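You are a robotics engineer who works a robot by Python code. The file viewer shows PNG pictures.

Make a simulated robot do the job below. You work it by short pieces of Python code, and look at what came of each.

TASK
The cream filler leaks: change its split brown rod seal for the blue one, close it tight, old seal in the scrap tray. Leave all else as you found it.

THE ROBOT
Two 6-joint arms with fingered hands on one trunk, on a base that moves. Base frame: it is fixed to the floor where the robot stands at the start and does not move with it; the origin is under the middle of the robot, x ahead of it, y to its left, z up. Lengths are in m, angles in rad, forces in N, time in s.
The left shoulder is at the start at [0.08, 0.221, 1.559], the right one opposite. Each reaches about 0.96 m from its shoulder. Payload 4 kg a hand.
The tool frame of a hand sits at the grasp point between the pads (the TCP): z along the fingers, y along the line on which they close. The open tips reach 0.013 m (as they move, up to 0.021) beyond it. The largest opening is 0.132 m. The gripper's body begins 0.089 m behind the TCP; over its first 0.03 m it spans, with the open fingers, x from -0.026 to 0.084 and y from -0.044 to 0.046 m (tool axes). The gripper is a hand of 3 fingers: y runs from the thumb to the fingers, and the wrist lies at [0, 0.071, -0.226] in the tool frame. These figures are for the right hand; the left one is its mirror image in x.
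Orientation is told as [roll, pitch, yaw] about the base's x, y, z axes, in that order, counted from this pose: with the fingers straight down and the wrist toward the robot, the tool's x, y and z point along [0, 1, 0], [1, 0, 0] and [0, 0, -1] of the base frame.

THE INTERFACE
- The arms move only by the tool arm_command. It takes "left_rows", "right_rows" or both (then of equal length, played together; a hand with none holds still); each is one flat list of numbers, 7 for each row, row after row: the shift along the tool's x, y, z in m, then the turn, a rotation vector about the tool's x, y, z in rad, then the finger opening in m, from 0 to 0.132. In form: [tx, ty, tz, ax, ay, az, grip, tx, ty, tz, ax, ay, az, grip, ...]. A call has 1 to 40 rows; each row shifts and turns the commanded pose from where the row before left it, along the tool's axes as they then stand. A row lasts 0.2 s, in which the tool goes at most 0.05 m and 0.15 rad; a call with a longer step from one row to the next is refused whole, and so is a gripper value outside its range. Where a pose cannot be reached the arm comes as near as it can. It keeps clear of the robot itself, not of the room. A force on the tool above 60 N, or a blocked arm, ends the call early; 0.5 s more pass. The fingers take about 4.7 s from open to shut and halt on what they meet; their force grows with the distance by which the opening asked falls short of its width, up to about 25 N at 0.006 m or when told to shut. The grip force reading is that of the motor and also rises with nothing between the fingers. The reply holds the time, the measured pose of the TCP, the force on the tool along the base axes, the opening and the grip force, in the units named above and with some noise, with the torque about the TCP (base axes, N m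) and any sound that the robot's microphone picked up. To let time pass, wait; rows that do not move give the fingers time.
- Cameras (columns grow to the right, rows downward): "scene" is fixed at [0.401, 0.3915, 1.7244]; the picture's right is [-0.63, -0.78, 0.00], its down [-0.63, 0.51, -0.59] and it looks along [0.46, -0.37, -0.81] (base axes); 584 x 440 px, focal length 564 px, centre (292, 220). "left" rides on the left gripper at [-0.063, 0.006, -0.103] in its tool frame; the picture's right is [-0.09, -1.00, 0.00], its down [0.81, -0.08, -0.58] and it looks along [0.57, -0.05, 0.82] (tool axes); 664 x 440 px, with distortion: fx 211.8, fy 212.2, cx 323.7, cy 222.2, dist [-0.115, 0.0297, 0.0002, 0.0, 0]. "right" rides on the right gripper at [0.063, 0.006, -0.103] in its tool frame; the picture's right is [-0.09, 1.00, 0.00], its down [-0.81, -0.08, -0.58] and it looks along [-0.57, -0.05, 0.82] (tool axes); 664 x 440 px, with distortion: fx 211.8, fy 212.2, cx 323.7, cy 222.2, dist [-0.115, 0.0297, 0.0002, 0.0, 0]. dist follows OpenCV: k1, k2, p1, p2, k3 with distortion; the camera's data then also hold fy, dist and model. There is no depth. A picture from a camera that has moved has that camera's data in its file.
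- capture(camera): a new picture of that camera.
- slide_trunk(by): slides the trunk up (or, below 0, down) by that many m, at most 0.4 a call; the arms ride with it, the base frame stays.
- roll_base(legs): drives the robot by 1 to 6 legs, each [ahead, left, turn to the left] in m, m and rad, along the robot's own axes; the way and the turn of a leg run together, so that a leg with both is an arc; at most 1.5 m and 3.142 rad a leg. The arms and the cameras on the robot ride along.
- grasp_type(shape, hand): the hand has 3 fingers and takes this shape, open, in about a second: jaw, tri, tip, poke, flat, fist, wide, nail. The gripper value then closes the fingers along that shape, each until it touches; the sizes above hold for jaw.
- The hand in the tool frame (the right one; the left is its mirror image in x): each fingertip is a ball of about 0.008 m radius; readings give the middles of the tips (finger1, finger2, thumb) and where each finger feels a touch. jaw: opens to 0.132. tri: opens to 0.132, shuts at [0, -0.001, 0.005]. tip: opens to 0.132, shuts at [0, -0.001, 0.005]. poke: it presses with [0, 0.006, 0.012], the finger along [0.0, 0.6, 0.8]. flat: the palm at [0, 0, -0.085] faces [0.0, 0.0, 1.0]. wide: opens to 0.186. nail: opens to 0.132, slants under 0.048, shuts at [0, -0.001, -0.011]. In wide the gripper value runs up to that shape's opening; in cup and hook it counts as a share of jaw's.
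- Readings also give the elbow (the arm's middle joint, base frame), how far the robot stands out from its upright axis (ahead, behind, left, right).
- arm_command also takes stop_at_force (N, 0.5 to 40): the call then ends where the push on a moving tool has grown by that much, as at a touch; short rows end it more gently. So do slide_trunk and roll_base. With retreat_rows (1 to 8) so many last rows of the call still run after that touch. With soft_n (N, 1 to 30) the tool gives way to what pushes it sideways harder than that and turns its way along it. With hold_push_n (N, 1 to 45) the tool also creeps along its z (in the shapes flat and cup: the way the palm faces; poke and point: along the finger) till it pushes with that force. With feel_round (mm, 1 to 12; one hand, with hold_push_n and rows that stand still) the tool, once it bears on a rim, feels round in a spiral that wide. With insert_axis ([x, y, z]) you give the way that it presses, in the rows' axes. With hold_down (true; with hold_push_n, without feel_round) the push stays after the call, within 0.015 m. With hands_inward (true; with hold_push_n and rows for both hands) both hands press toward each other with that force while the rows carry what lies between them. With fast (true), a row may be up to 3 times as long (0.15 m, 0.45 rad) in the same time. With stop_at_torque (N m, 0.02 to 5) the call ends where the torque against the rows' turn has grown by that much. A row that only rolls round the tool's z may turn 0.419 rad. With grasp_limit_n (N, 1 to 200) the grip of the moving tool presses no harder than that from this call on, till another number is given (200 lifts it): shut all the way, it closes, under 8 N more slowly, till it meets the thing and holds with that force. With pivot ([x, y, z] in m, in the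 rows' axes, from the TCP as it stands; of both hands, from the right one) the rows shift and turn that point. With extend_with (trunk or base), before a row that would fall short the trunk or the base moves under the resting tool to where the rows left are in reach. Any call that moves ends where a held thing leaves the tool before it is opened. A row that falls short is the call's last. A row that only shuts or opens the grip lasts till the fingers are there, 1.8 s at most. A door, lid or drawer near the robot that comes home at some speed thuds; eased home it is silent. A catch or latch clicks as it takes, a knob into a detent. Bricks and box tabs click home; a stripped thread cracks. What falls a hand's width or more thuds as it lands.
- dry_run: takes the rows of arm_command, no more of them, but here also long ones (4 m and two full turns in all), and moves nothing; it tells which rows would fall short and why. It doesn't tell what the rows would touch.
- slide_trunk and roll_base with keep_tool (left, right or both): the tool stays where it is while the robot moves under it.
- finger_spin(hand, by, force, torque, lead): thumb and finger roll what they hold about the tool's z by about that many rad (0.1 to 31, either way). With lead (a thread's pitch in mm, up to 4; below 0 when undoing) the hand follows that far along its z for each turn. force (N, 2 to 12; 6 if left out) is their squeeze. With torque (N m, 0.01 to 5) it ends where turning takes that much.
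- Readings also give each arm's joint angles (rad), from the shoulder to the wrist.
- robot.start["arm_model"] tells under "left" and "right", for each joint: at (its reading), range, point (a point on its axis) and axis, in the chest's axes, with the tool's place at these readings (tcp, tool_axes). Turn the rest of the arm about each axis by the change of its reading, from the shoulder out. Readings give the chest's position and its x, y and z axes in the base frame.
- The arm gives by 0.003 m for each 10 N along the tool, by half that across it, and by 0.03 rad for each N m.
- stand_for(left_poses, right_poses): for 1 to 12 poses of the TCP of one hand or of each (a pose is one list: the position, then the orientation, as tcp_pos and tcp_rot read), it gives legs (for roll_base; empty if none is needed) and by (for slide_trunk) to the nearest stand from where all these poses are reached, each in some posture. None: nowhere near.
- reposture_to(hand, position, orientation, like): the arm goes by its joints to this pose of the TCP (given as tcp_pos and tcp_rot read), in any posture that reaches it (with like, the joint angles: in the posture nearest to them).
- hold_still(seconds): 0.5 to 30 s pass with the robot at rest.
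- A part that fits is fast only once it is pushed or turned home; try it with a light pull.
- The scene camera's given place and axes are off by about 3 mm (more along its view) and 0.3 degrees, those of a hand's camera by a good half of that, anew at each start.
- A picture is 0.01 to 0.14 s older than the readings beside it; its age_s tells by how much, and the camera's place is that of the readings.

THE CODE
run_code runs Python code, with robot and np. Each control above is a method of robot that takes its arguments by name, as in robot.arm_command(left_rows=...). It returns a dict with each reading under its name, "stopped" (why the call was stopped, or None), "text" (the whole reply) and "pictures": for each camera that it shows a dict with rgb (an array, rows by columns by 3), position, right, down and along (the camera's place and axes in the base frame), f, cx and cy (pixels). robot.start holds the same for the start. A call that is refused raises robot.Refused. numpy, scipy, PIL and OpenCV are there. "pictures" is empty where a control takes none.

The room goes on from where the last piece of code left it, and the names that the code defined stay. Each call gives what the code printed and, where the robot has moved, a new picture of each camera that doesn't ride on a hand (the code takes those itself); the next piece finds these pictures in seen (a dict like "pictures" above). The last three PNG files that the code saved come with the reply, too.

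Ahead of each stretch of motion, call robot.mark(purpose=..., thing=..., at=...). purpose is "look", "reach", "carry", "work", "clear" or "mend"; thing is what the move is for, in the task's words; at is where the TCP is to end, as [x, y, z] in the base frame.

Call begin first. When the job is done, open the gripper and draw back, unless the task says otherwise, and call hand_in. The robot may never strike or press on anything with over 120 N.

Request:
begin()

```text
The code runs in /workdir/runs/start0.
time: 0.0
left_tcp_pos: [0.5993, 0.2202, 0.9419]
left_tcp_rot: [0.0, 0.002, 0.001]
left_contact_force: [-0.2, 0.8, 0.6]
left_wrist_torque: [0.01, -0.01, 0.02]
left_finger_gap: 0.1316
left_grip_force: 0.0
left_shape: jaw
left_fingertips: [[-0.0121, 0.0738, 0.0055], [0.0121, 0.0739, 0.005], [0.0007, -0.0752, 0.0039]]
left_joint angles: [0.0, 0.677, 0.0, 0.646, 0.0, -2.019, 0.0]
left_elbow: [0.3436, 0.2196, 1.289]
right_tcp_pos: [0.6001, -0.2213, 0.9422]
right_tcp_rot: [0.0, 0.002, 0.0]
right_contact_force: [-0.8, 0.1, 0.4]
right_wrist_torque: [0.02, -0.01, -0.01]
right_finger_gap: 0.1318
right_grip_force: 0.0
right_shape: jaw
right_fingertips: [[0.0118, 0.074, 0.004], [-0.0122, 0.0735, 0.0051], [-0.0004, -0.0745, 0.0044]]
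right_joint angles: [0.0, 0.675, 0.0, 0.651, 0.0, -2.023, 0.0]
right_elbow: [0.3444, -0.2201, 1.2888]
trunk travel left (down, up): [-0.811, 0.029]
robot x, y, heading: [-0.0021, -0.0012, -0.0]
stands out: [0.726, 0.29, 0.293, 0.293]
chest position: [0.0051, -0.0004, 1.5588]
chest axes: [[1.0, 0.0, -0.0036], [0.0, 1.0, 0.0], [0.0036, 0.0, 1.0]]
at 0 s; pictures: scene
```

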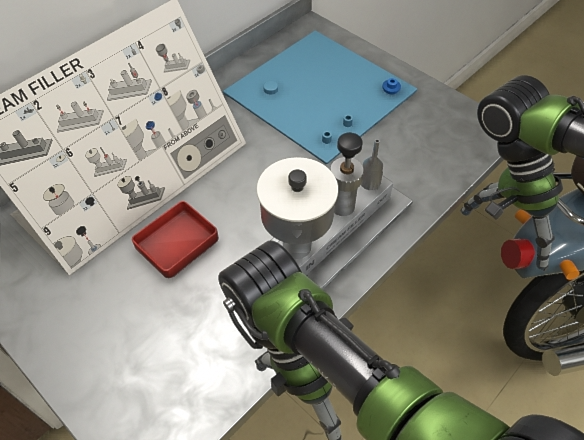

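```python
from PIL import Image
import json
print(robot.start.keys())
print(robot.start['arm_model'])
P={}
for c in ['scene','left','right']:
    r=robot.capture(camera=c)
    p=r['pictures'][c]; P[c]=p
    print(c,{k:v for k,v in p.items() if k!='rgb'})
    im=Image.fromarray(p['rgb']); im.resize((im.width*2,im.height*2),Image.LANCZOS).save(f'{c}.png')
print(r['text'])
```

```text
dict_keys(['stopped', 'text', 'time', 'left_tcp_pos', 'left_tcp_rot', 'left_contact_force', 'left_wrist_torque', 'left_finger_gap', 'left_grip_force', 'left_shape', 'left_fingertips', 'left_joint angles', 'left_elbow', 'right_tcp_pos', 'right_tcp_rot', 'right_contact_force', 'right_wrist_torque', 'right_finger_gap', 'right_grip_force', 'right_shape', 'right_fingertips', 'right_joint angles', 'right_elbow', 'trunk travel left (down, up)', 'robot x, y, heading', 'stands out', 'chest position', 'chest axes', 'pictures', 'arm_model'])
{'left': {'at': [0.0, 0.67806, 0.0, 0.64595, 0.0, -2.0197, 0.0], 'range': [[-1.8675, 1.8675], [-1.15192, 2.16421], [0.0, 0.0], [0.03491, 2.56563], [-2.86234, 2.86234], [-2.00713, 2.00713], [-3.00197, 3.00197]], 'point': [[0.074, 0.2208, 0.104], [0.0744, 0.2208, 0.0004], [0.1453, 0.2208, -0.087], [0.3401, 0.2209, -0.2669], [0.4372, 0.2209, -0.3301], [0.6629, 0.2209, -0.3861], [0.6183, 0.2209, -0.44]], 'axis': [[-0.0036, 0.0, 1.0], [0.0, -1.0, 0.0], [0.0, 0.0, 0.0], [0.0, -1.0, 0.0], [-0.9706, 0.0, 0.2409], [0.0001, -1.0, 0.0001], [0.6382, 0.0001, 0.7699]], 'slides': [False, False, False, False, False, False, False], 'tcp': [0.5936, 0.2209, -0.6121], 'tool_axes': [[-0.0001, 1.0, 0.0], [1.0, 0.0001, 0.006], [0.006, 0.0, -1.0]]}, 'right': {'at': [-0.00017, 0.67597, 0.0, 0.65171, 0.0, -2.02371, 0.00017], 'range': [[-1.8675, 1.8675], [-1.15192, 2.16421], [0.0, 0.0], [0.03491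, 2.56563], [-2.86234, 2.86234], [-2.00713, 2.00713], [-3.00197, 3.00197]], 'point': [[0.074, -0.2208, 0.104], [0.0744, -0.2208, 0.0004], [0.1451, -0.2208, -0.0871], [0.3396, -0.2208, -0.2674], [0.4369, -0.2208, -0.3302], [0.6628, -0.2208, -0.3854], [0.6182, -0.2208, -0.4393]], 'axis': [[0.0036, 0.0, -1.0], [0.0001, -1.0, 0.0], [0.0, 0.0, 0.0], [0.0001, -1.0, 0.0], [0.9715, 0.0001, -0.2372], [0.0001, -1.0, -0.0001], [-0.6383, 0.0, -0.7698]], 'slides': [False, False, False, False, False, False, False], 'tcp': [0.5935, -0.2208, -0.6114], 'tool_axes': [[0.0, 1.0, 0.0], [1.0, 0.0, 0.0058], [0.0058, 0.0, -1.0]]}}
scene {'position': array([0.401 , 0.3915, 1.7244]), 'right': array([-0.6257, -0.78  ,  0.    ]), 'down': array([-0.63  ,  0.5054, -0.5897]), 'along': array([ 0.46  , -0.369 , -0.8076]), 'f': 564.3, 'cx': 292.0, 'cy': 220.0, 'age_s': 0.028}
left {'position': array([0.6074, 0.1591, 1.0458]), 'right': array([-0.9956, -0.0933,  0.0017]), 'down': array([-0.0753,  0.8143,  0.5755]), 'along': array([-0.0552,  0.5728, -0.8178]), 'f': 211.8, 'cx': 323.7, 'cy': 222.2, 'fy': 212.2, 'dist': array([-0.115 ,  0.0297,  0.0002,  0.    ,  0.    ]), 'model': 'radial', 'age_s': 0.03}
right {'position': array([ 0.6081, -0.1584,  1.0453]), 'right': array([ 0.9958, -0.0921, -0.0017]), 'down': array([-0.0743, -0.8139,  0.5761]), 'along': array([-0.0545, -0.5736, -0.8173]), 'f': 211.8, 'cx': 323.7, 'cy': 222.2, 'fy': 212.2, 'dist': array([-0.115 ,  0.0297,  0.0002,  0.    ,  0.    ]), 'model': 'radial', 'age_s': 0.039}
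taken
at 0 s; pictures: scene.png, left.png, right.png
```

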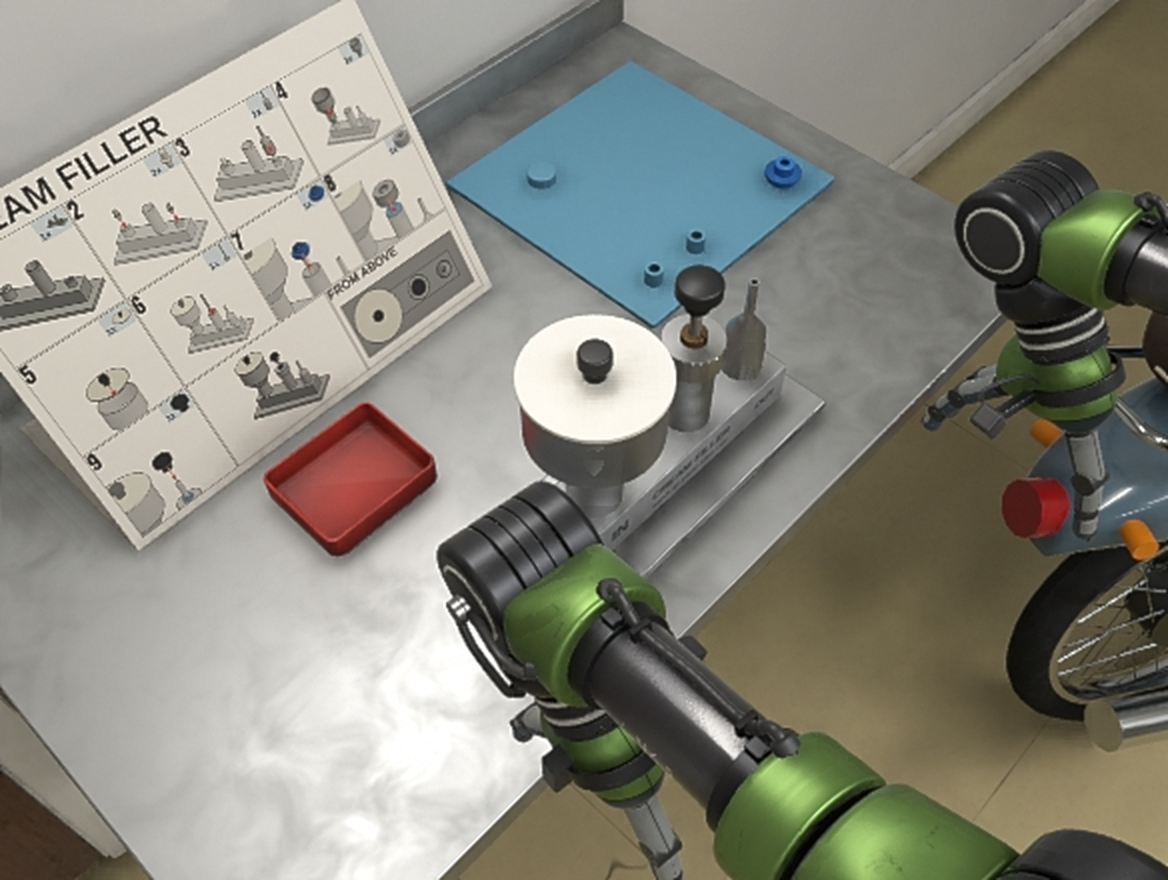

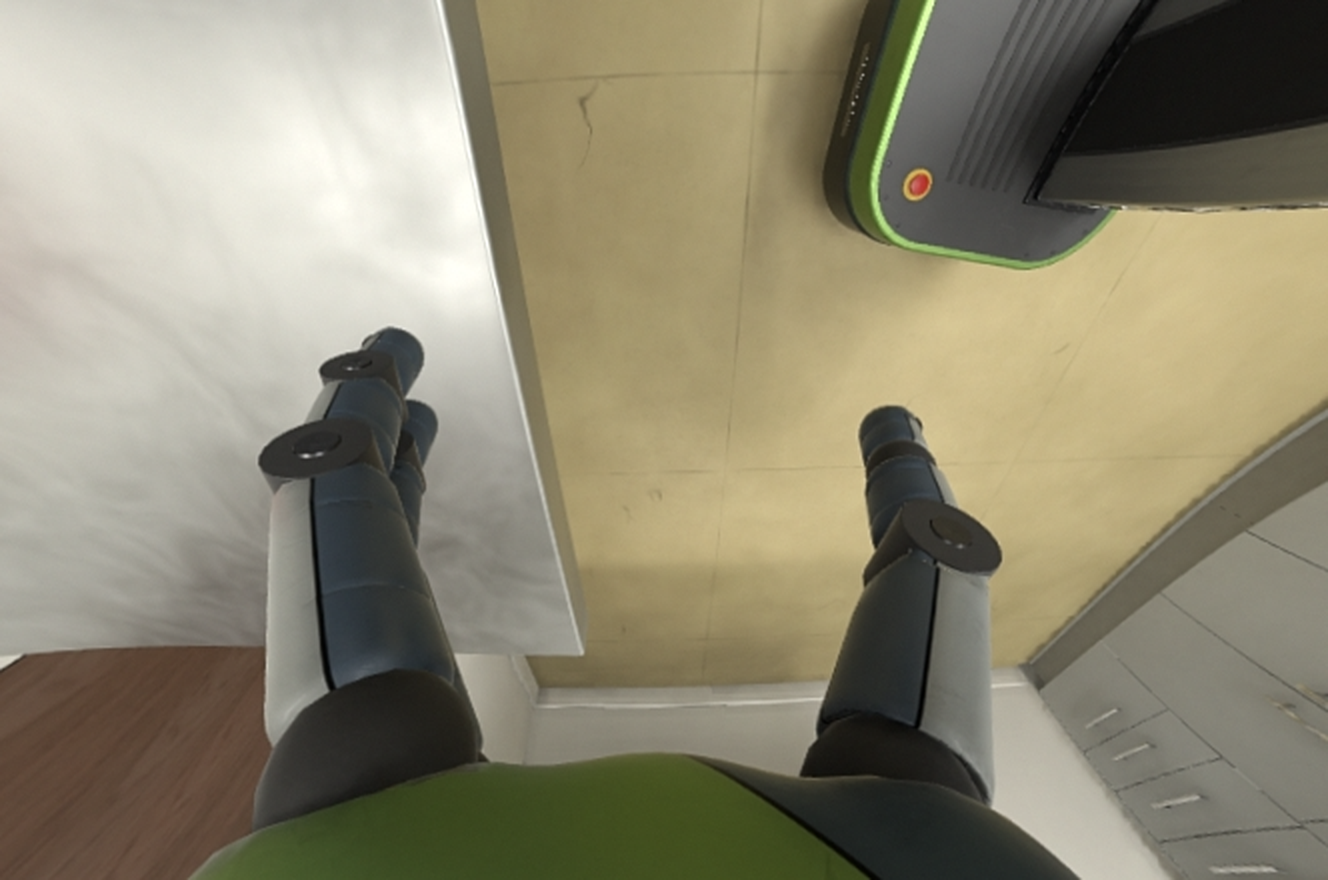

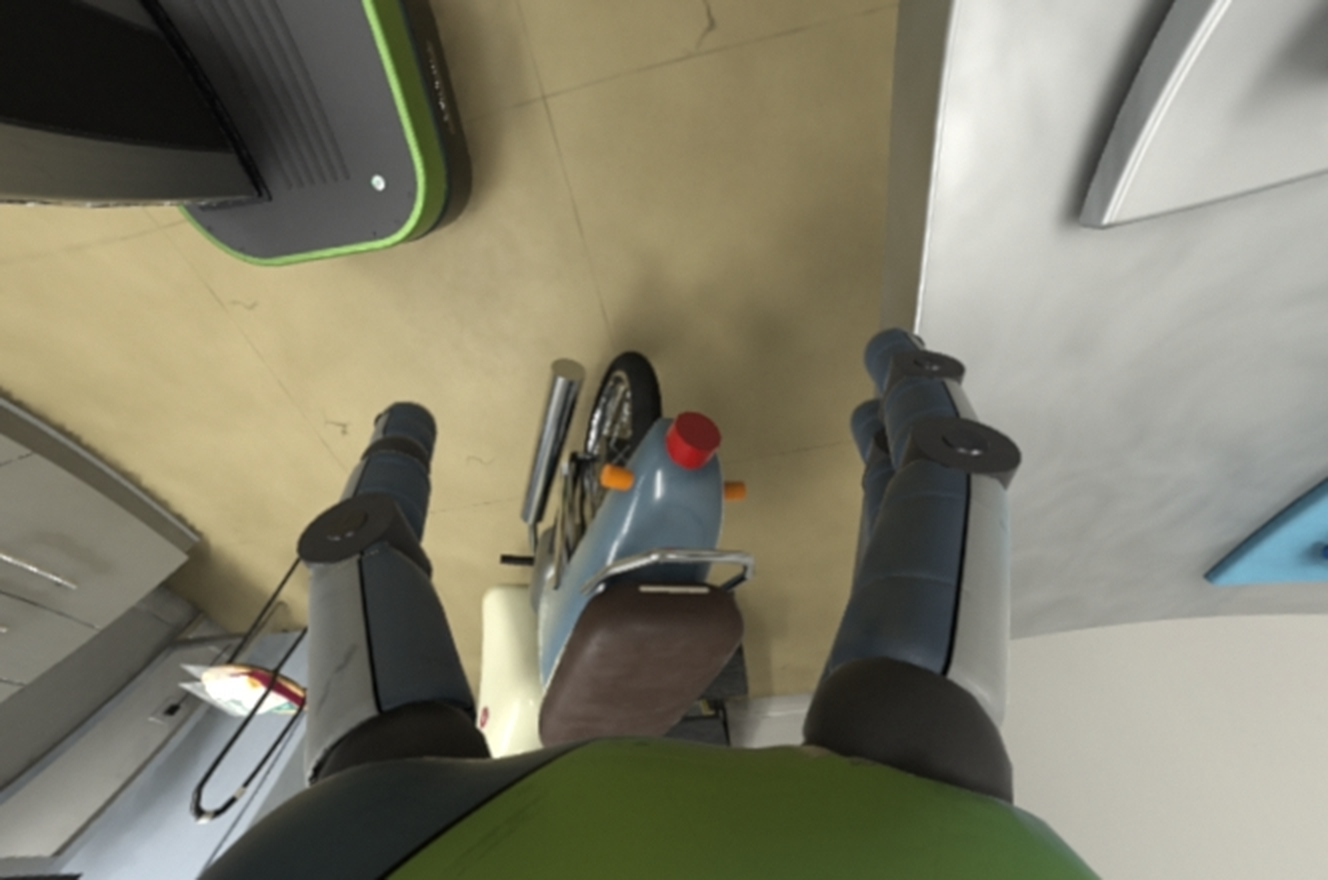

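```python
import cv2
def cap(c,n=1):
    ims=[];
    for i in range(n):
        p=robot.capture(camera=c)['pictures'][c]; ims.append(p['rgb'].astype(float))
    p=dict(p); p['rgb']=np.clip(np.mean(ims,0),0,255).astype(np.uint8); p['f32']=np.mean(ims,0)
    return p
def crop(p,box,s,name,grid=None):
    im=Image.fromarray(p['rgb']).crop(box); im=im.resize((im.width*s,im.height*s),Image.BICUBIC)
    if grid:
        from PIL import ImageDraw
        d=ImageDraw.Draw(im)
        for x in range((box[0]//grid+1)*grid,box[2],grid):
            X=(x-box[0]+.5)*s; d.line([(X,0),(X,8)],fill=(255,0,0)); d.text((X+2,8),str(x),fill=(255,0,0))
        for y in range((box[1]//grid+1)*grid,box[3],grid):
            Y=(y-box[1]+.5)*s; d.line([(0,Y),(8,Y)],fill=(255,0,0)); d.text((10,Y-4),str(y),fill=(255,0,0))
    im.save(name)
S0=cap('scene',12)
crop(S0,(80,10,250,200),7,'a.png')
crop(S0,(0,90,170,280),7,'b.png')
crop(S0,(300,60,420,240),7,'c.png',10)
```

```text
at 0 s; pictures: a.png, b.png, c.png
```

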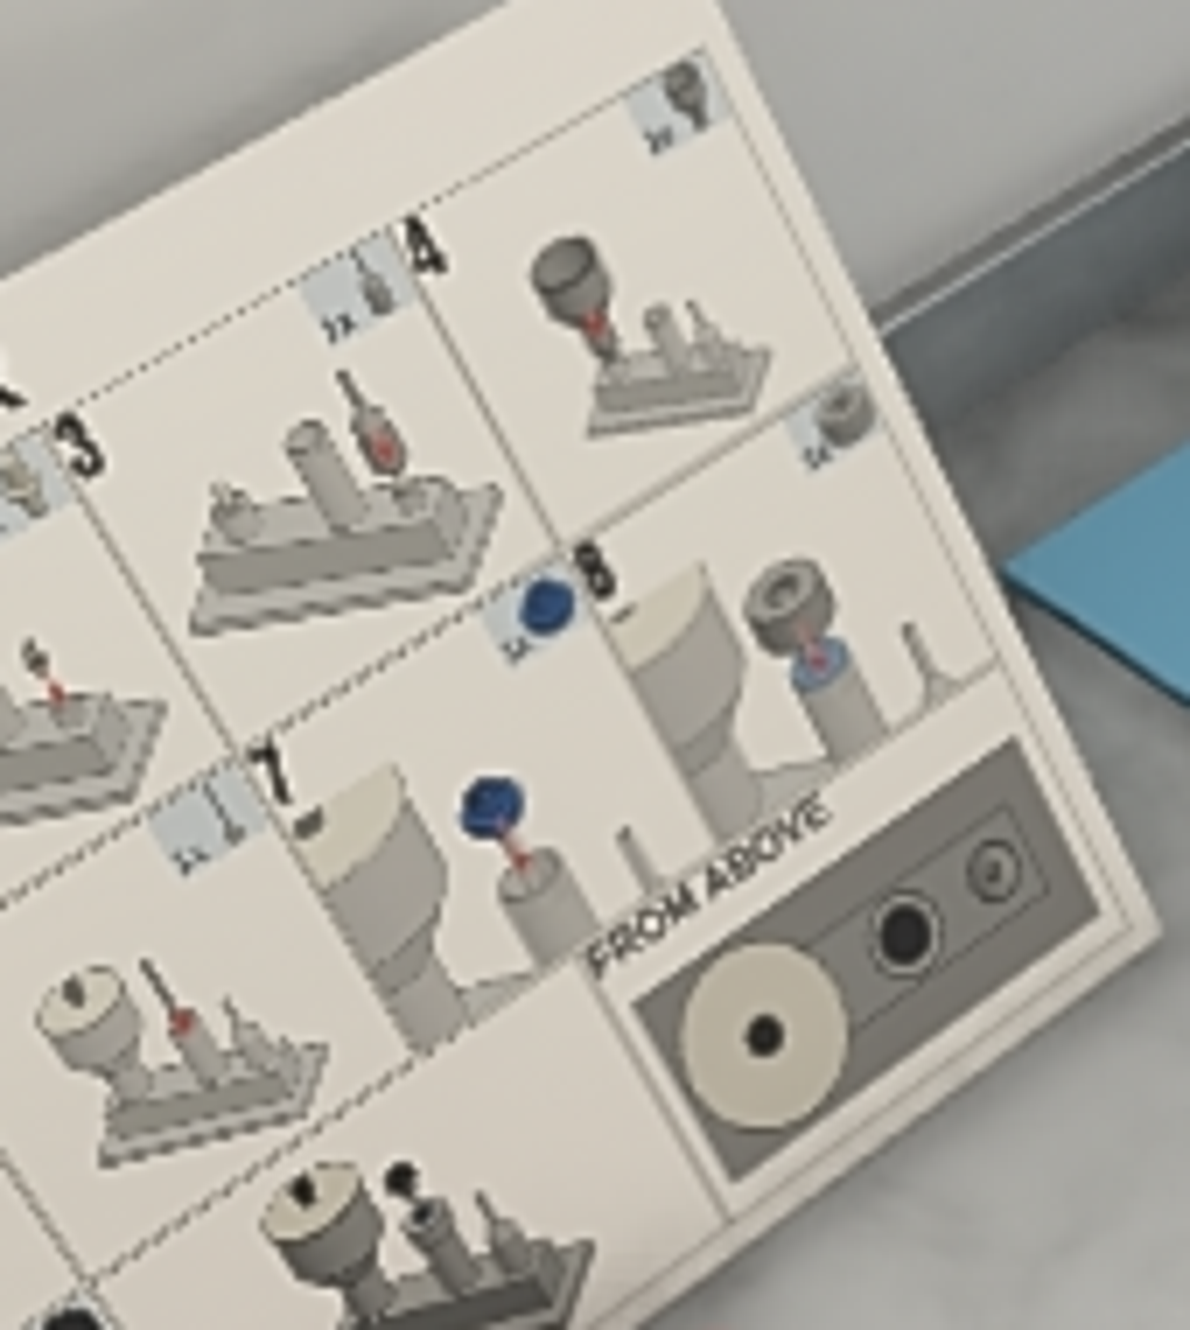

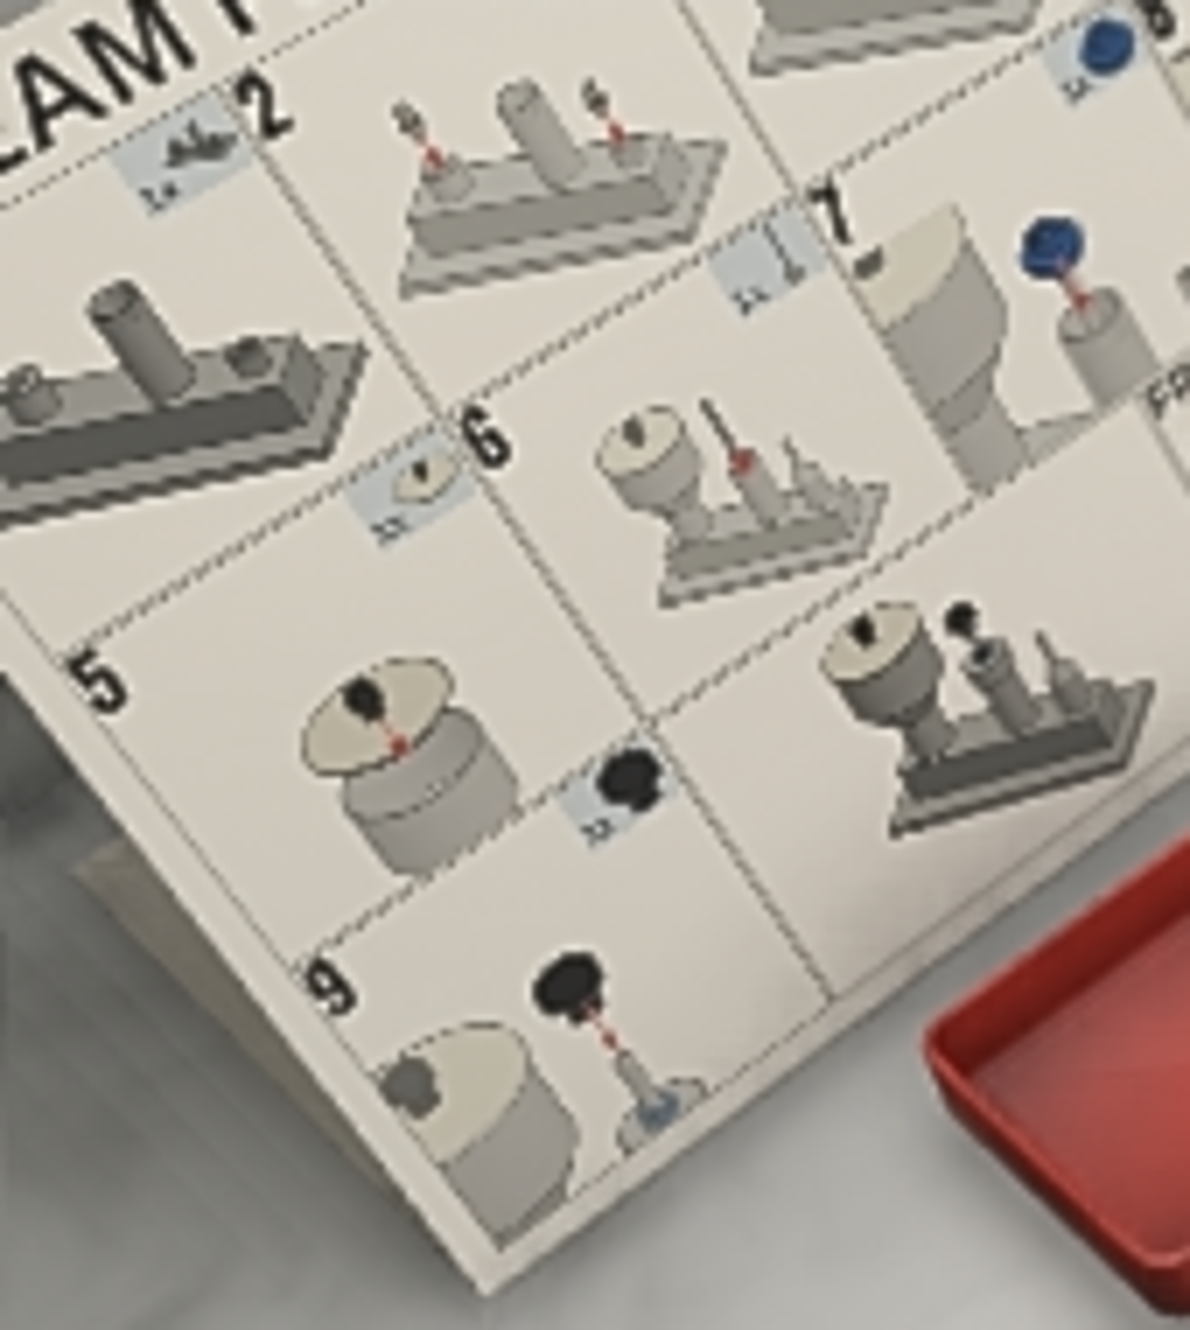

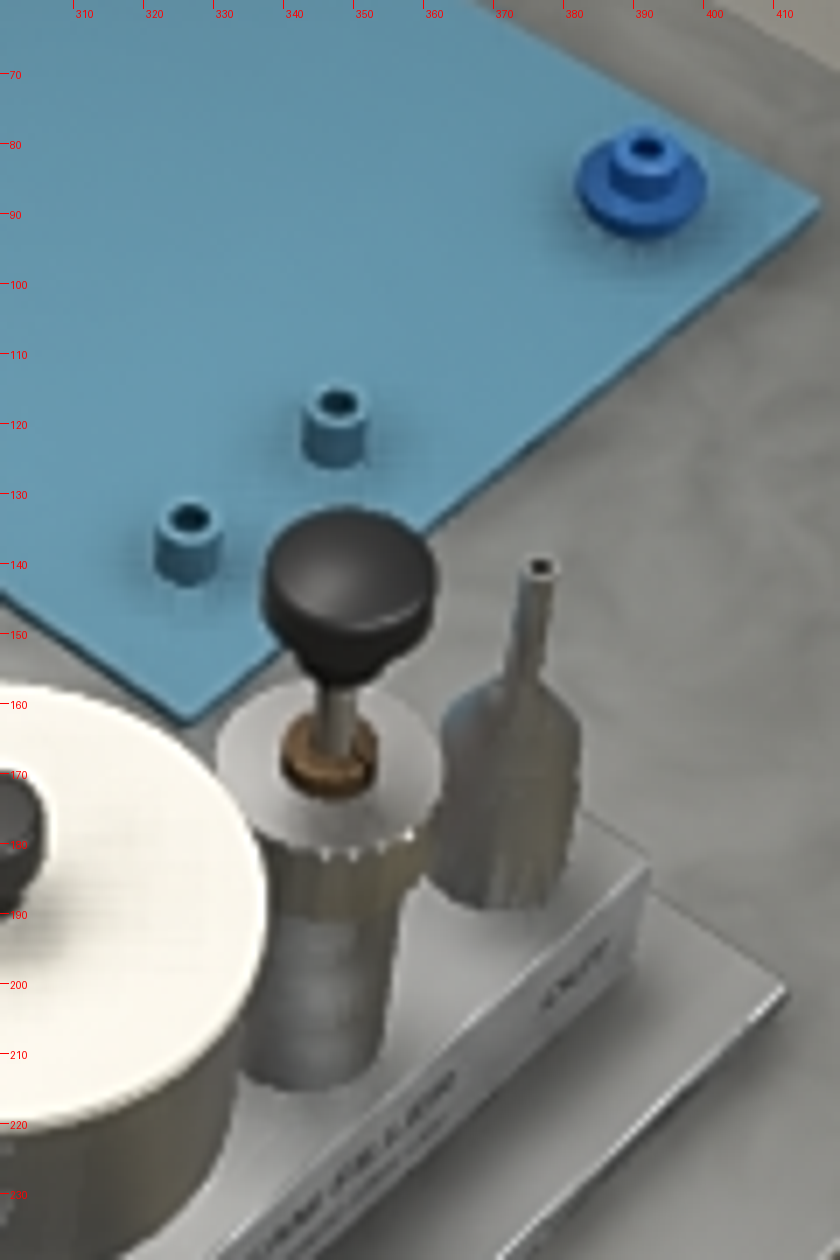

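```python
def ray(p,uv):
    u,v=uv
    if 'dist' in p:
        K=np.array([[p['f'],0,p['cx']],[0,p['fy'],p['cy']],[0,0,1]])
        x,y=cv2.undistortPointsIter(np.array([[[u,v]]],float),K,np.array(p['dist'],float),None,None,(3,100,1e-9))[0,0]
    else:
        x,y=(u-p['cx'])/p['f'],(v-p['cy'])/p['f']
    d=x*np.array(p['right'])+y*np.array(p['down'])+np.array(p['along'])
    return np.array(p['position']),d/np.linalg.norm(d)
def proj(p,X):
    X=np.atleast_2d(X)-p['position']
    c=np.stack([X@p['right'],X@p['down'],X@p['along']],1)
    x,y=c[:,0]/c[:,2],c[:,1]/c[:,2]
    if 'dist' in p:
        k1,k2,p1,p2,k3=p['dist']; r2=x*x+y*y; k=1+k1*r2+k2*r2*r2+k3*r2**3
        x,y=x*k+2*p1*x*y+p2*(r2+2*x*x),y*k+p1*(r2+2*y*y)+2*p2*x*y
    return np.stack([p['cx']+p['f']*x,p['cy']+p.get('fy',p['f'])*y],1)
def onz(p,uv,z):
    o,d=ray(p,uv); return o+d*(z-o[2])/d[2]
def tri(*obs):
    A=np.zeros((3,3));b=np.zeros(3);R=[]
    for p,uv in obs:
        o,d=ray(p,uv);M=np.eye(3)-np.outer(d,d);A+=M;b+=M@o;R.append((o,M))
    X=np.linalg.solve(A,b); return X,[round(float(np.linalg.norm(M@(X-o))),4) for o,M in R]
np.set_printoptions(precision=4,suppress=True)
R0=cap('right',8); L0=cap('left',8)
crop(R0,(500,0,664,320),4,'a.png',10)
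print(tri((S0,(411.5,201)),(R0,(551,111))))
print(tri((S0,(417,88.5)),(R0,(603,287.5))))
src=np.float32([[176,-1],[246,143],[69.5,275],[-75,116]])
H=cv2.getPerspectiveTransform(src,np.float32([[1400,0],[1400,1000],[0,1000],[0,0]]))
Image.fromarray(cv2.warpPerspective(S0['rgb'],H,(1400,1000),flags=cv2.INTER_CUBIC)).save('b.png')
crop(S0,(240,120,420,300),6,'c.png',10)
```

```text
(array([ 0.7665, -0.1869,  0.8941]), [0.0026, 0.0026])
(array([ 0.9942, -0.4381,  0.8748]), [0.005, 0.005])
at 0 s; pictures: a.png, b.png, c.png
```

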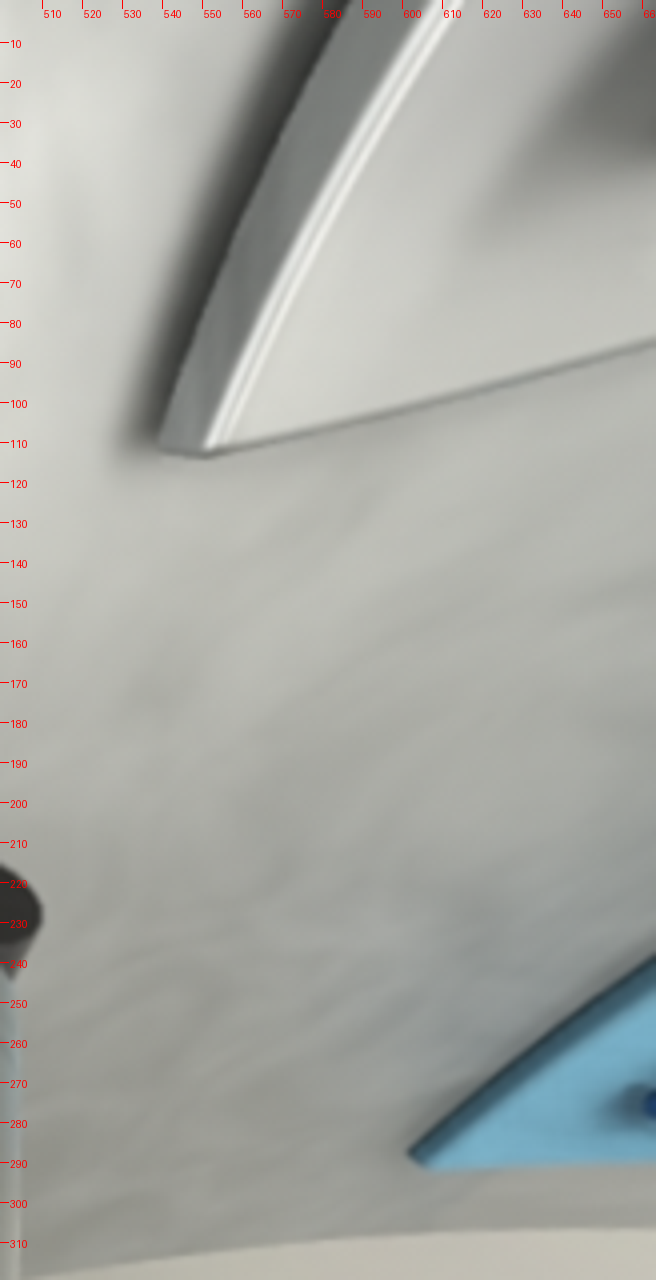

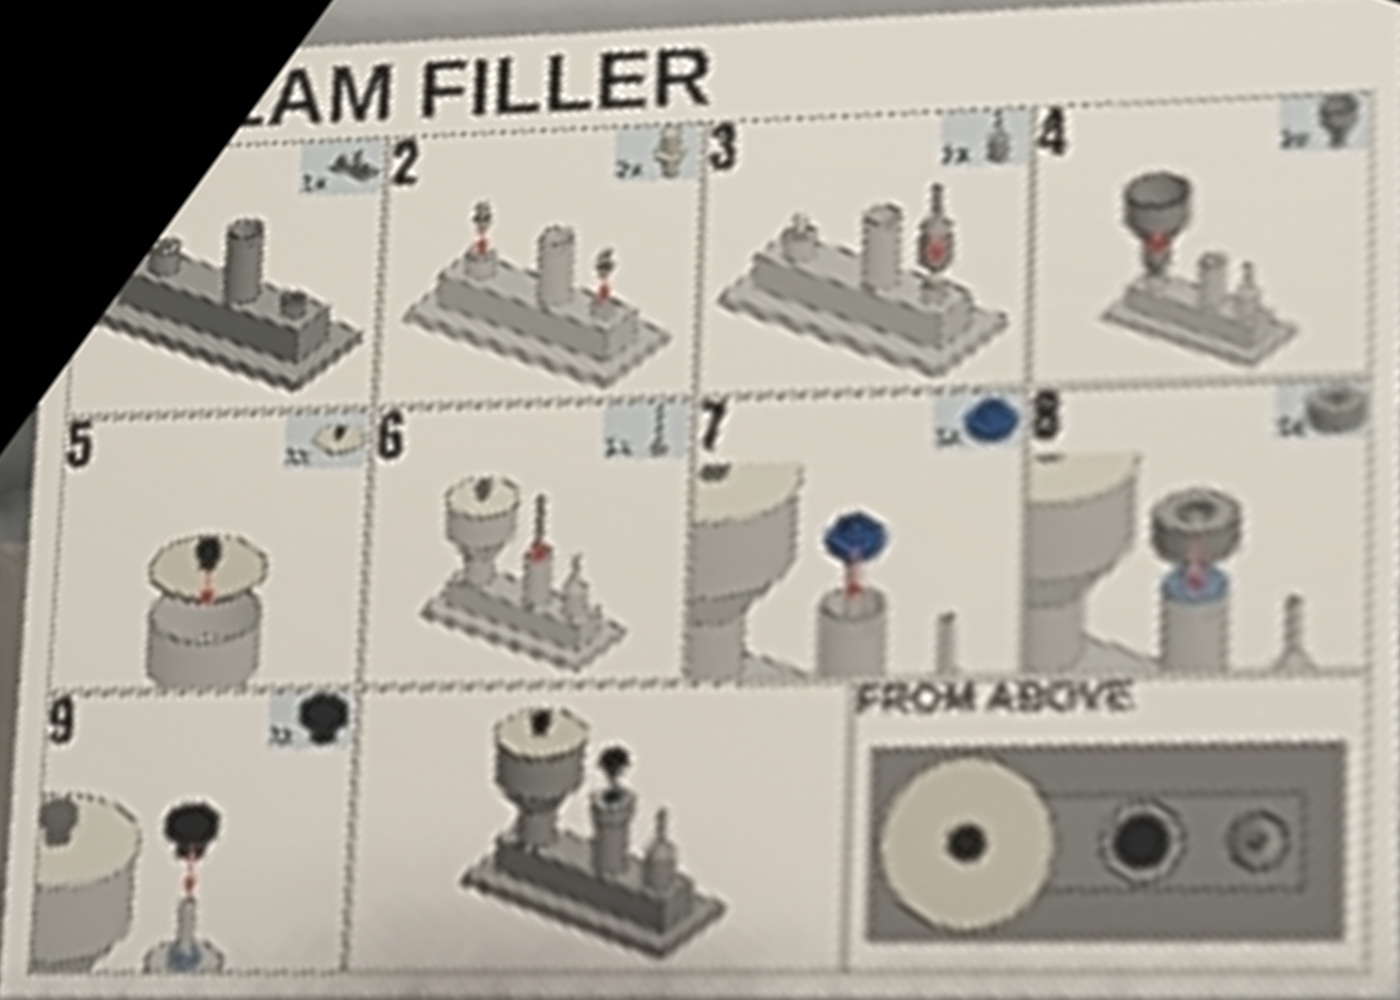

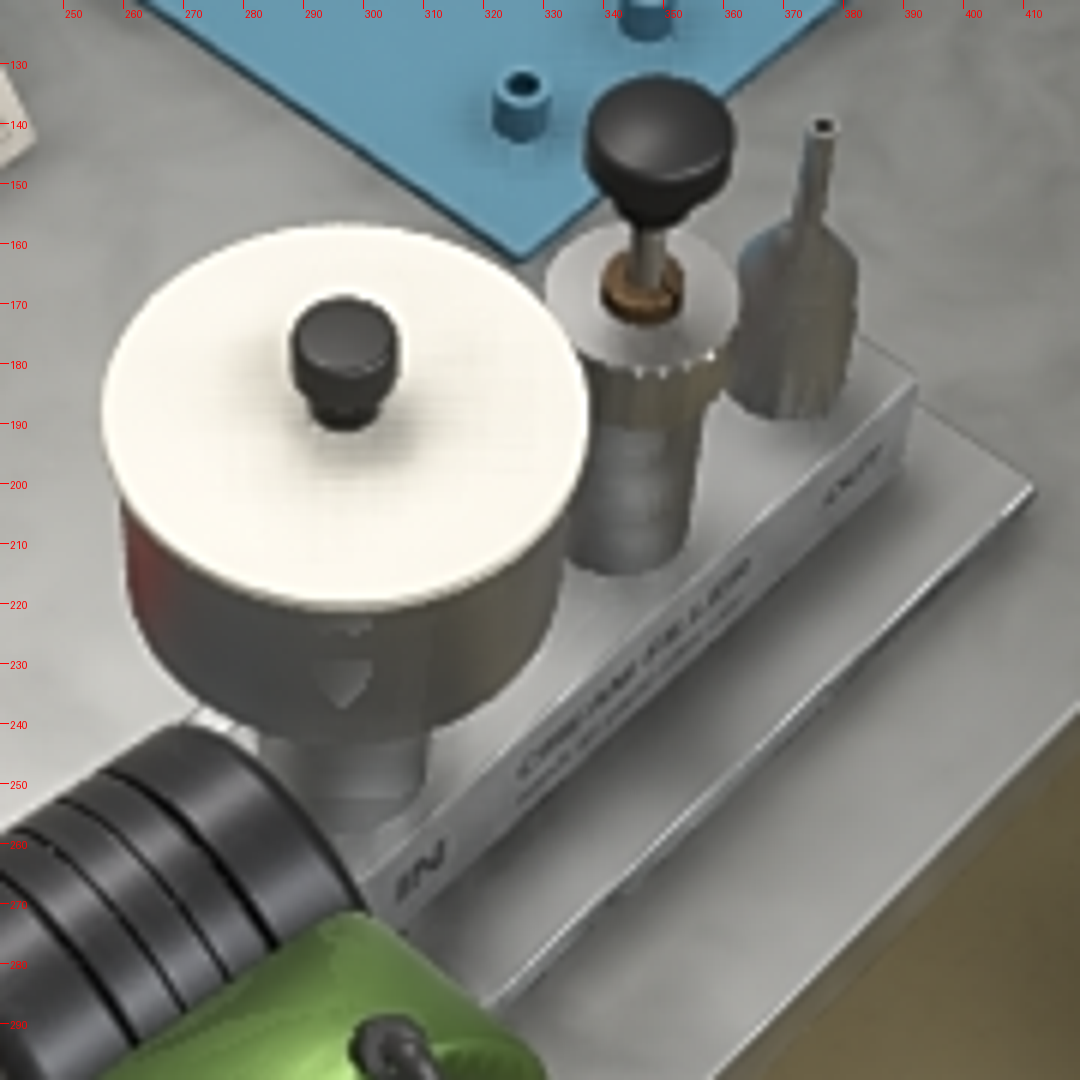

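```python
def onaxis(p,uv,xy):
    o,d=ray(p,uv); t=((np.array(xy)-o[:2])@d[:2])/(d[:2]@d[:2]); return o+t*d
for zt in [0.875,0.885]:
    print('table',zt)
    c=onz(S0,(390,198),zt+0.012); t=onaxis(S0,(392,183),c[:2]); print(c,t)
    b=onz(S0,(343,206),t[2]); print('barrel',b)
    for n,uv in dict(captop=(346.5,168.5),sealtop=(346.6,166),knobtop=(349.5,141),knobbot=(347.8,152.5)).items():
        X=onaxis(S0,uv,b[:2]); print(n,X,'mm/px',((X-S0['position'])@S0['along'])/564.3*1000)
    nz=onz(S0,(370.5,181),t[2]); print('nozzle',nz,onaxis(S0,(376.5,140.5),nz[:2]))
    h=onz(S0,(296,248),t[2]); print('hopper',h,onaxis(S0,(297,188),h[:2]),onaxis(S0,(297,175),h[:2]))
    for n,uv in dict(blue=(391,87),s1=(347,122.5),s2=(326,139),boss=(270.5,90),tray=(176,242),m1=(326,163),m2=(417,88),m3=(316,31),m4=(224,91),e1=(420,236),e2=(358,299),sheet=(246,143)).items():
        print(n,onz(S0,uv,zt+.003))
crop(S0,(215,20,425,170),6,'a.png',10)
crop(S0,(120,190,230,290),8,'b.png',10)
# label
src=np.float32([[299,267],[392,183],[390,198],[299,282]])
H=cv2.getPerspectiveTransform(src,np.float32([[0,50],[1200,50],[1200,300],[0,300]]))
Image.fromarray(cv2.warpPerspective(S0['rgb'],H,(1200,350),flags=cv2.INTER_CUBIC)).save('c.png')
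```

```text
table 0.875
[ 0.8022 -0.1679  0.887 ] [ 0.8042 -0.1665  0.9304]
barrel [ 0.8206 -0.0611  0.9304]
captop [ 0.8218 -0.0601  1.0304] mm/px 1.6315062637391535
sealtop [ 0.822  -0.0598  1.0365] mm/px 1.622870905994756
knobtop [ 0.8221 -0.0598  1.0942] mm/px 1.5402620381202436
knobbot [ 0.8225 -0.0594  1.0683] mm/px 1.5773982921053649
nozzle [ 0.8323 -0.1391  0.9304] [ 0.8336 -0.138   1.0356]
hopper [0.8036 0.0599 0.9304] [0.8032 0.0595 1.0891] [0.8034 0.0597 1.118 ]
blue [ 1.0323 -0.3996  0.878 ]
s1 [ 1.0101 -0.247   0.878 ]
s2 [ 1.0013 -0.1805  0.878 ]
boss [ 1.1935 -0.1827  0.878 ]
tray [0.9758 0.1989 0.878 ]
m1 [ 0.9508 -0.137   0.878 ]
m2 [ 0.9935 -0.4427  0.878 ]
m3 [ 1.295  -0.4013  0.878 ]
m4 [ 1.2557 -0.0998  0.878 ]
e1 [ 0.7093 -0.1543  0.878 ]
e2 [0.6849 0.0212 0.878 ]
sheet [ 1.0959 -0.0443  0.878 ]
table 0.885
[ 0.7974 -0.1612  0.897 ] [ 0.7994 -0.1598  0.9399]
barrel [ 0.8156 -0.0557  0.9399]
captop [ 0.8168 -0.0547  1.0387] mm/px 1.6120232656051776
sealtop [ 0.817  -0.0544  1.0447] mm/px 1.6034910289229292
knobtop [ 0.817  -0.0544  1.1017] mm/px 1.5218686533803312
knobbot [ 0.8174 -0.054   1.0761] mm/px 1.558561436455671
nozzle [ 0.8271 -0.1328  0.9399] [ 0.8284 -0.1317  1.0439]
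hopper [0.7988 0.0639 0.9399] [0.7984 0.0635 1.0967] [0.7986 0.0636 1.1253]
blue [ 1.0249 -0.3903  0.888 ]
s1 [ 1.0029 -0.2394  0.888 ]
s2 [ 0.9942 -0.1737  0.888 ]
boss [ 1.1841 -0.1759  0.888 ]
tray [0.969  0.2012 0.888 ]
m1 [ 0.9443 -0.1307  0.888 ]
m2 [ 0.9865 -0.4328  0.888 ]
m3 [ 1.2844 -0.3919  0.888 ]
m4 [ 1.2456 -0.094   0.888 ]
e1 [ 0.7056 -0.1479  0.888 ]
e2 [0.6816 0.0255 0.888 ]
sheet [ 1.0877 -0.0391  0.888 ]
at 0 s; pictures: a.png, b.png, c.png
```

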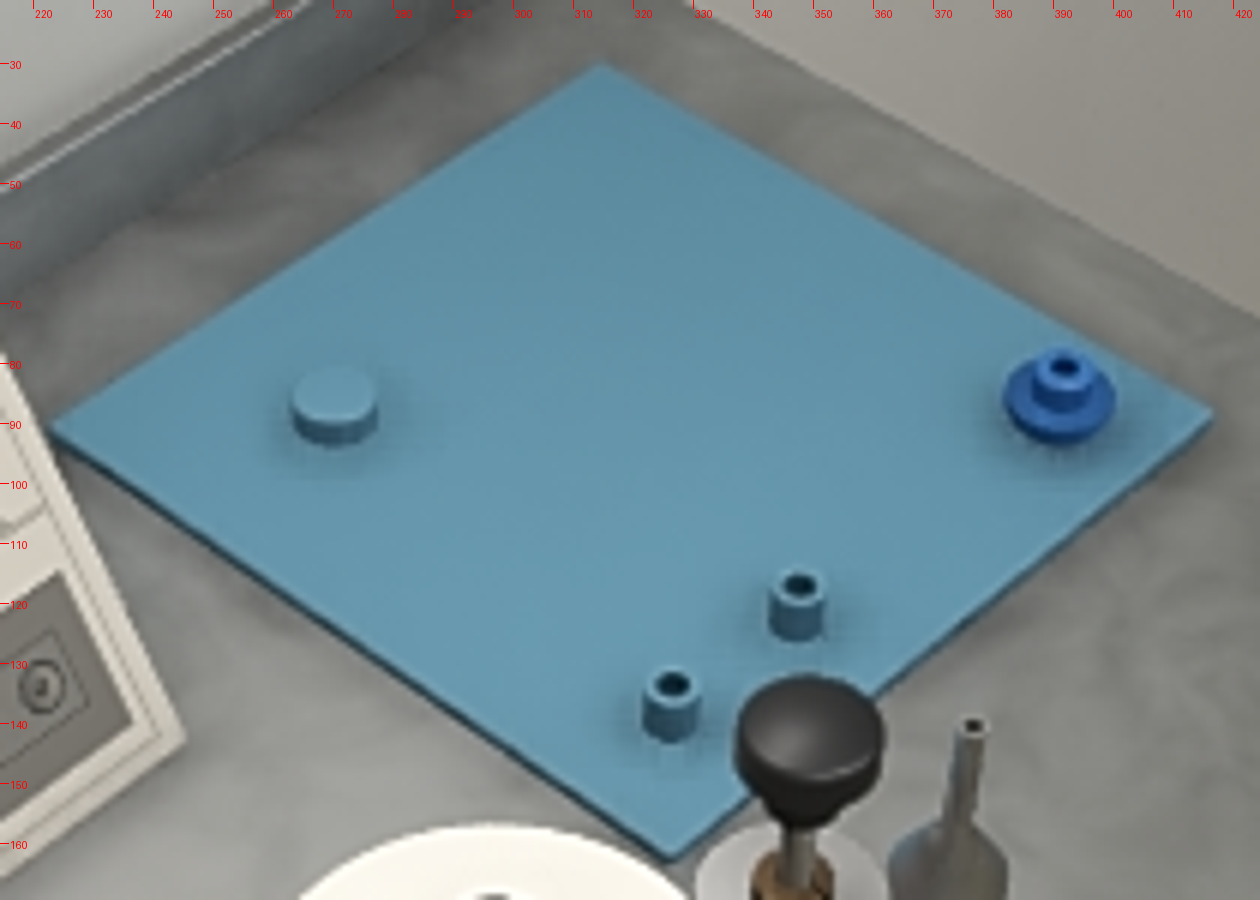

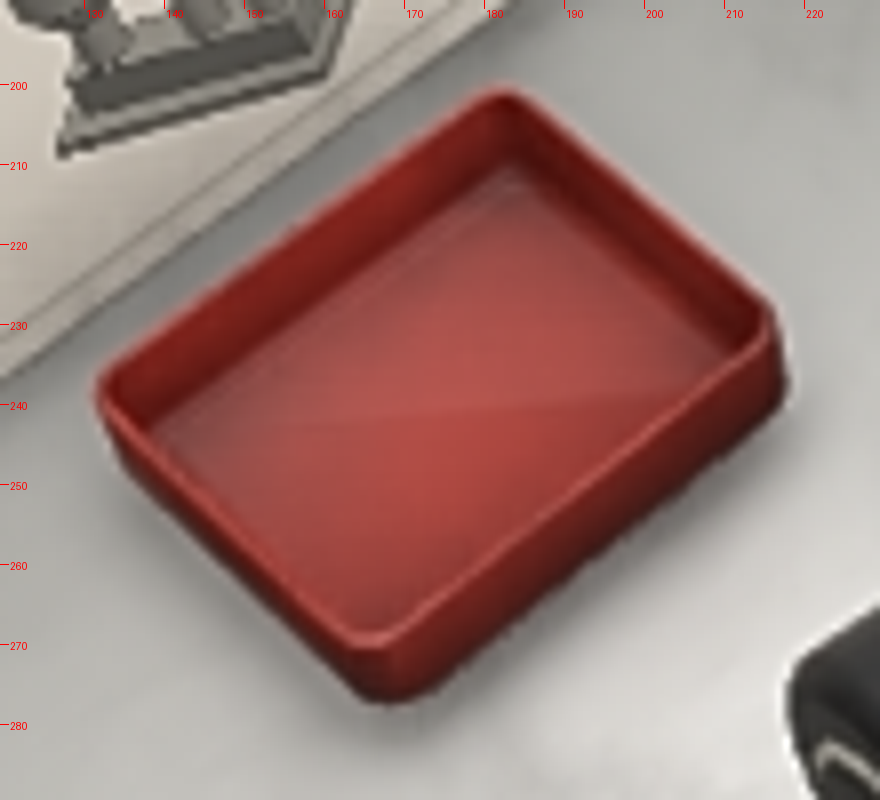

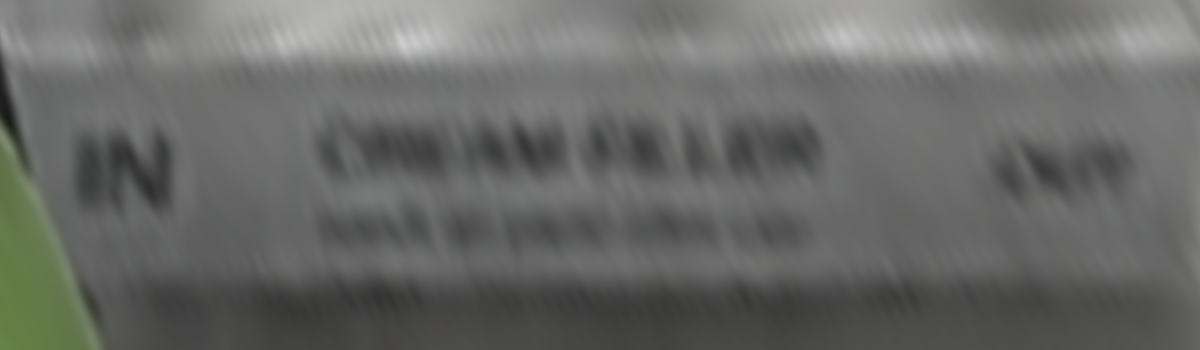

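```python
from scipy.spatial.transform import Rotation as Rot
from scipy.optimize import least_squares
AM=robot.start['arm_model']
R00=np.array([[0,1,0],[1,0,0],[0,0,-1.]]).T
def Rof(rpy): return Rot.from_euler('xyz',rpy).as_matrix()@R00
def rpyof(R): return Rot.from_matrix(R@R00.T).as_euler('xyz')
def rod(a,t):
    a=np.array(a,float);a/=np.linalg.norm(a);K=np.array([[0,-a[2],a[1]],[a[2],0,-a[0]],[-a[1],a[0],0]]);return np.eye(3)+np.sin(t)*K+(1-np.cos(t))*K@K
IDX=[0,1,3,4,5,6]
def fk(h,q,pts=False):
    m=AM[h];R=np.eye(3);t=np.zeros(3);PP=[]
    for k,i in enumerate(IDX):
        p=np.array(m['point'][i]);PP.append(R@p+t)
        Ri=rod(m['axis'][i],q[k]-m['at'][i]); t=t+R@(p-Ri@p); R=R@Ri
    out=(R@np.array(m['tcp'])+t,R@np.array(m['tool_axes']).T)
    return out+(PP,) if pts else out
def ik(h,pos,R,chest,q0,head=0):
    Rc=rod([0,0,1],head); p=Rc.T@(np.array(pos)-chest); Rt=Rc.T@R
    rg=np.array(AM[h]['range'])[IDX]
    def f(q):
        a,B=fk(h,q); return np.r_[a-p,0.3*Rot.from_matrix(B@Rt.T).as_rotvec()]
    s=least_squares(f,np.clip(q0,rg[:,0]+1e-3,rg[:,1]-1e-3),bounds=(rg[:,0],rg[:,1]),max_nfev=60)
    return s.x,np.linalg.norm(s.fun)
print('tail',tri((S0,(512,255)),(R0,(347,217))))
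print('wheel',onz(R0,(315,177),0.3),'exh',tri((S0,(551,362)),(R0,(283,184))))
print('base front',onz(R0,(233,80),0.1),onz(R0,(222,95),0.25),onz(L0,(413,80),0.1))
for chest in [(0.2,0,1.5),(0.25,0.0,1.4),(0.25,0.15,1.45)]:
  print(chest)
  for pos in [(0.82,-0.057,1.02),(0.82,-0.057,1.17),(1.03,-0.395,0.89),(0.97,0.2,0.92)]:
    for sg in [1,-1]:
        q=np.array([0,.67,.65,0,-2,0]);ok=[]
        for yaw in np.arange(0,4.3,0.3)*sg:
            q,e=ik('right',pos,Rof([0,0,yaw]),np.array(chest),q)
            if e<2e-3: ok.append(round(yaw,1))
        print(pos,sg,ok[:1],ok[-1:])
print(robot.stand_for(right_poses=[[0.82,-0.057,1.02,0,0,-3.0],[0.82,-0.057,1.17,0,0,-3.0],[1.03,-0.395,0.89,0,0,-3.0],[0.97,0.2,0.92,0,0,-2.4]])['text'])
```

```text
tail (array([ 0.6384, -0.4655,  0.5948]), [0.0016, 0.0016])
wheel [ 0.5449 -0.4717  0.3   ] exh (array([ 0.4239, -0.479 ,  0.3301]), [0.0042, 0.0042])
base front [ 0.2558 -0.1167  0.1   ] [ 0.2607 -0.1616  0.25  ] [0.2606 0.1169 0.1   ]
(0.2, 0, 1.5)
(0.82, -0.057, 1.02) 1 [] []
(0.82, -0.057, 1.02) -1 [] []
(0.82, -0.057, 1.17) 1 [] []
(0.82, -0.057, 1.17) -1 [] []
(1.03, -0.395, 0.89) 1 [] []
(1.03, -0.395, 0.89) -1 [] []
(0.97, 0.2, 0.92) 1 [] []
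(0.97, 0.2, 0.92) -1 [] []
(0.25, 0.0, 1.4)
(0.82, -0.057, 1.02) 1 [] []
(0.82, -0.057, 1.02) -1 [] []
(0.82, -0.057, 1.17) 1 [] []
(0.82, -0.057, 1.17) -1 [] []
(1.03, -0.395, 0.89) 1 [np.float64(2.7)] [np.float64(2.7)]
(1.03, -0.395, 0.89) -1 [np.float64(-3.0)] [np.float64(-3.0)]
(0.97, 0.2, 0.92) 1 [] []
(0.97, 0.2, 0.92) -1 [] []
(0.25, 0.15, 1.45)
(0.82, -0.057, 1.02) 1 [] []
(0.82, -0.057, 1.02) -1 [] []
(0.82, -0.057, 1.17) 1 [] []
(0.82, -0.057, 1.17) -1 [] []
(1.03, -0.395, 0.89) 1 [] []
(1.03, -0.395, 0.89) -1 [] []
(0.97, 0.2, 0.92) 1 [np.float64(2.7)] [np.float64(2.7)]
(0.97, 0.2, 0.92) -1 [] []
legs: [[0.6, -0.075, 0.0]]
by: 0.0
at 0 s; pictures: scene
```

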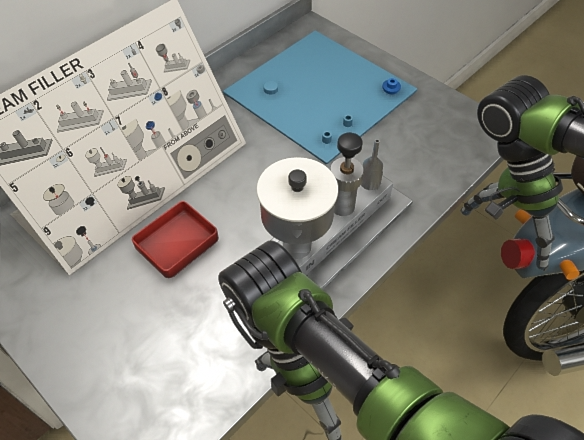

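```python
print(fk('right',[0,.676,.652,0,-2.02,0],True))
rng=np.random.default_rng(0)
rg=np.array(AM['right']['range'])[IDX]
for yaw in [0,1,2,2.7,-1,-2,-2.7]:
    best=[]
    for k in range(6):
        q,e=ik('right',(0.82,-0.057,1.02),Rof([0,0,yaw]),np.array((0.2,0,1.5)),rng.uniform(rg[:,0],rg[:,1]))
        best.append((e,q))
    best.sort(key=lambda t:t[0]); print(yaw,best[0])
```

```text
(array([ 0.5945, -0.2209, -0.6116]), array([[ 0.    ,  1.    ,  0.0098],
       [ 1.    , -0.    ,  0.0001],
       [ 0.0001,  0.0098, -1.    ]]), [array([ 0.074 , -0.2208,  0.104 ]), array([ 0.0744, -0.2208,  0.0004]), array([ 0.3396, -0.2208, -0.2674]), array([ 0.4369, -0.2209, -0.3302]), array([ 0.6628, -0.2209, -0.3853]), array([ 0.6185, -0.2209, -0.4394])])
0 (np.float64(0.024778284413704374), array([-0.2602,  1.1715,  0.0349,  0.1774, -1.9377,  0.261 ]))
1 (np.float64(0.03397060154267713), array([-0.3637,  0.9803,  0.4143,  2.7084,  2.0071,  2.4359]))
2 (np.float64(5.2048081440492786e-11), array([-0.4167,  0.5314,  1.2877,  2.4304,  1.7549,  1.3979]))
2.7 (np.float64(8.453420770771844e-10), array([-0.3837,  0.4037,  1.4923, -0.4982, -1.4048, -2.3585]))
-1 (np.float64(1.803081176511315e-15), array([-0.1772,  0.6207,  1.1364,  0.6998, -1.9678,  1.3885]))
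-2 (np.float64(4.266609588549035e-14), array([-0.191 ,  0.4209,  1.4654,  0.5551, -1.4561,  2.2506]))
-2.7 (np.float64(2.1059407513086672e-09), array([-0.2712,  0.3518,  1.571 ,  0.1163, -1.2376,  2.9729]))
at 0 s; pictures: none, as the robot has not moved
```

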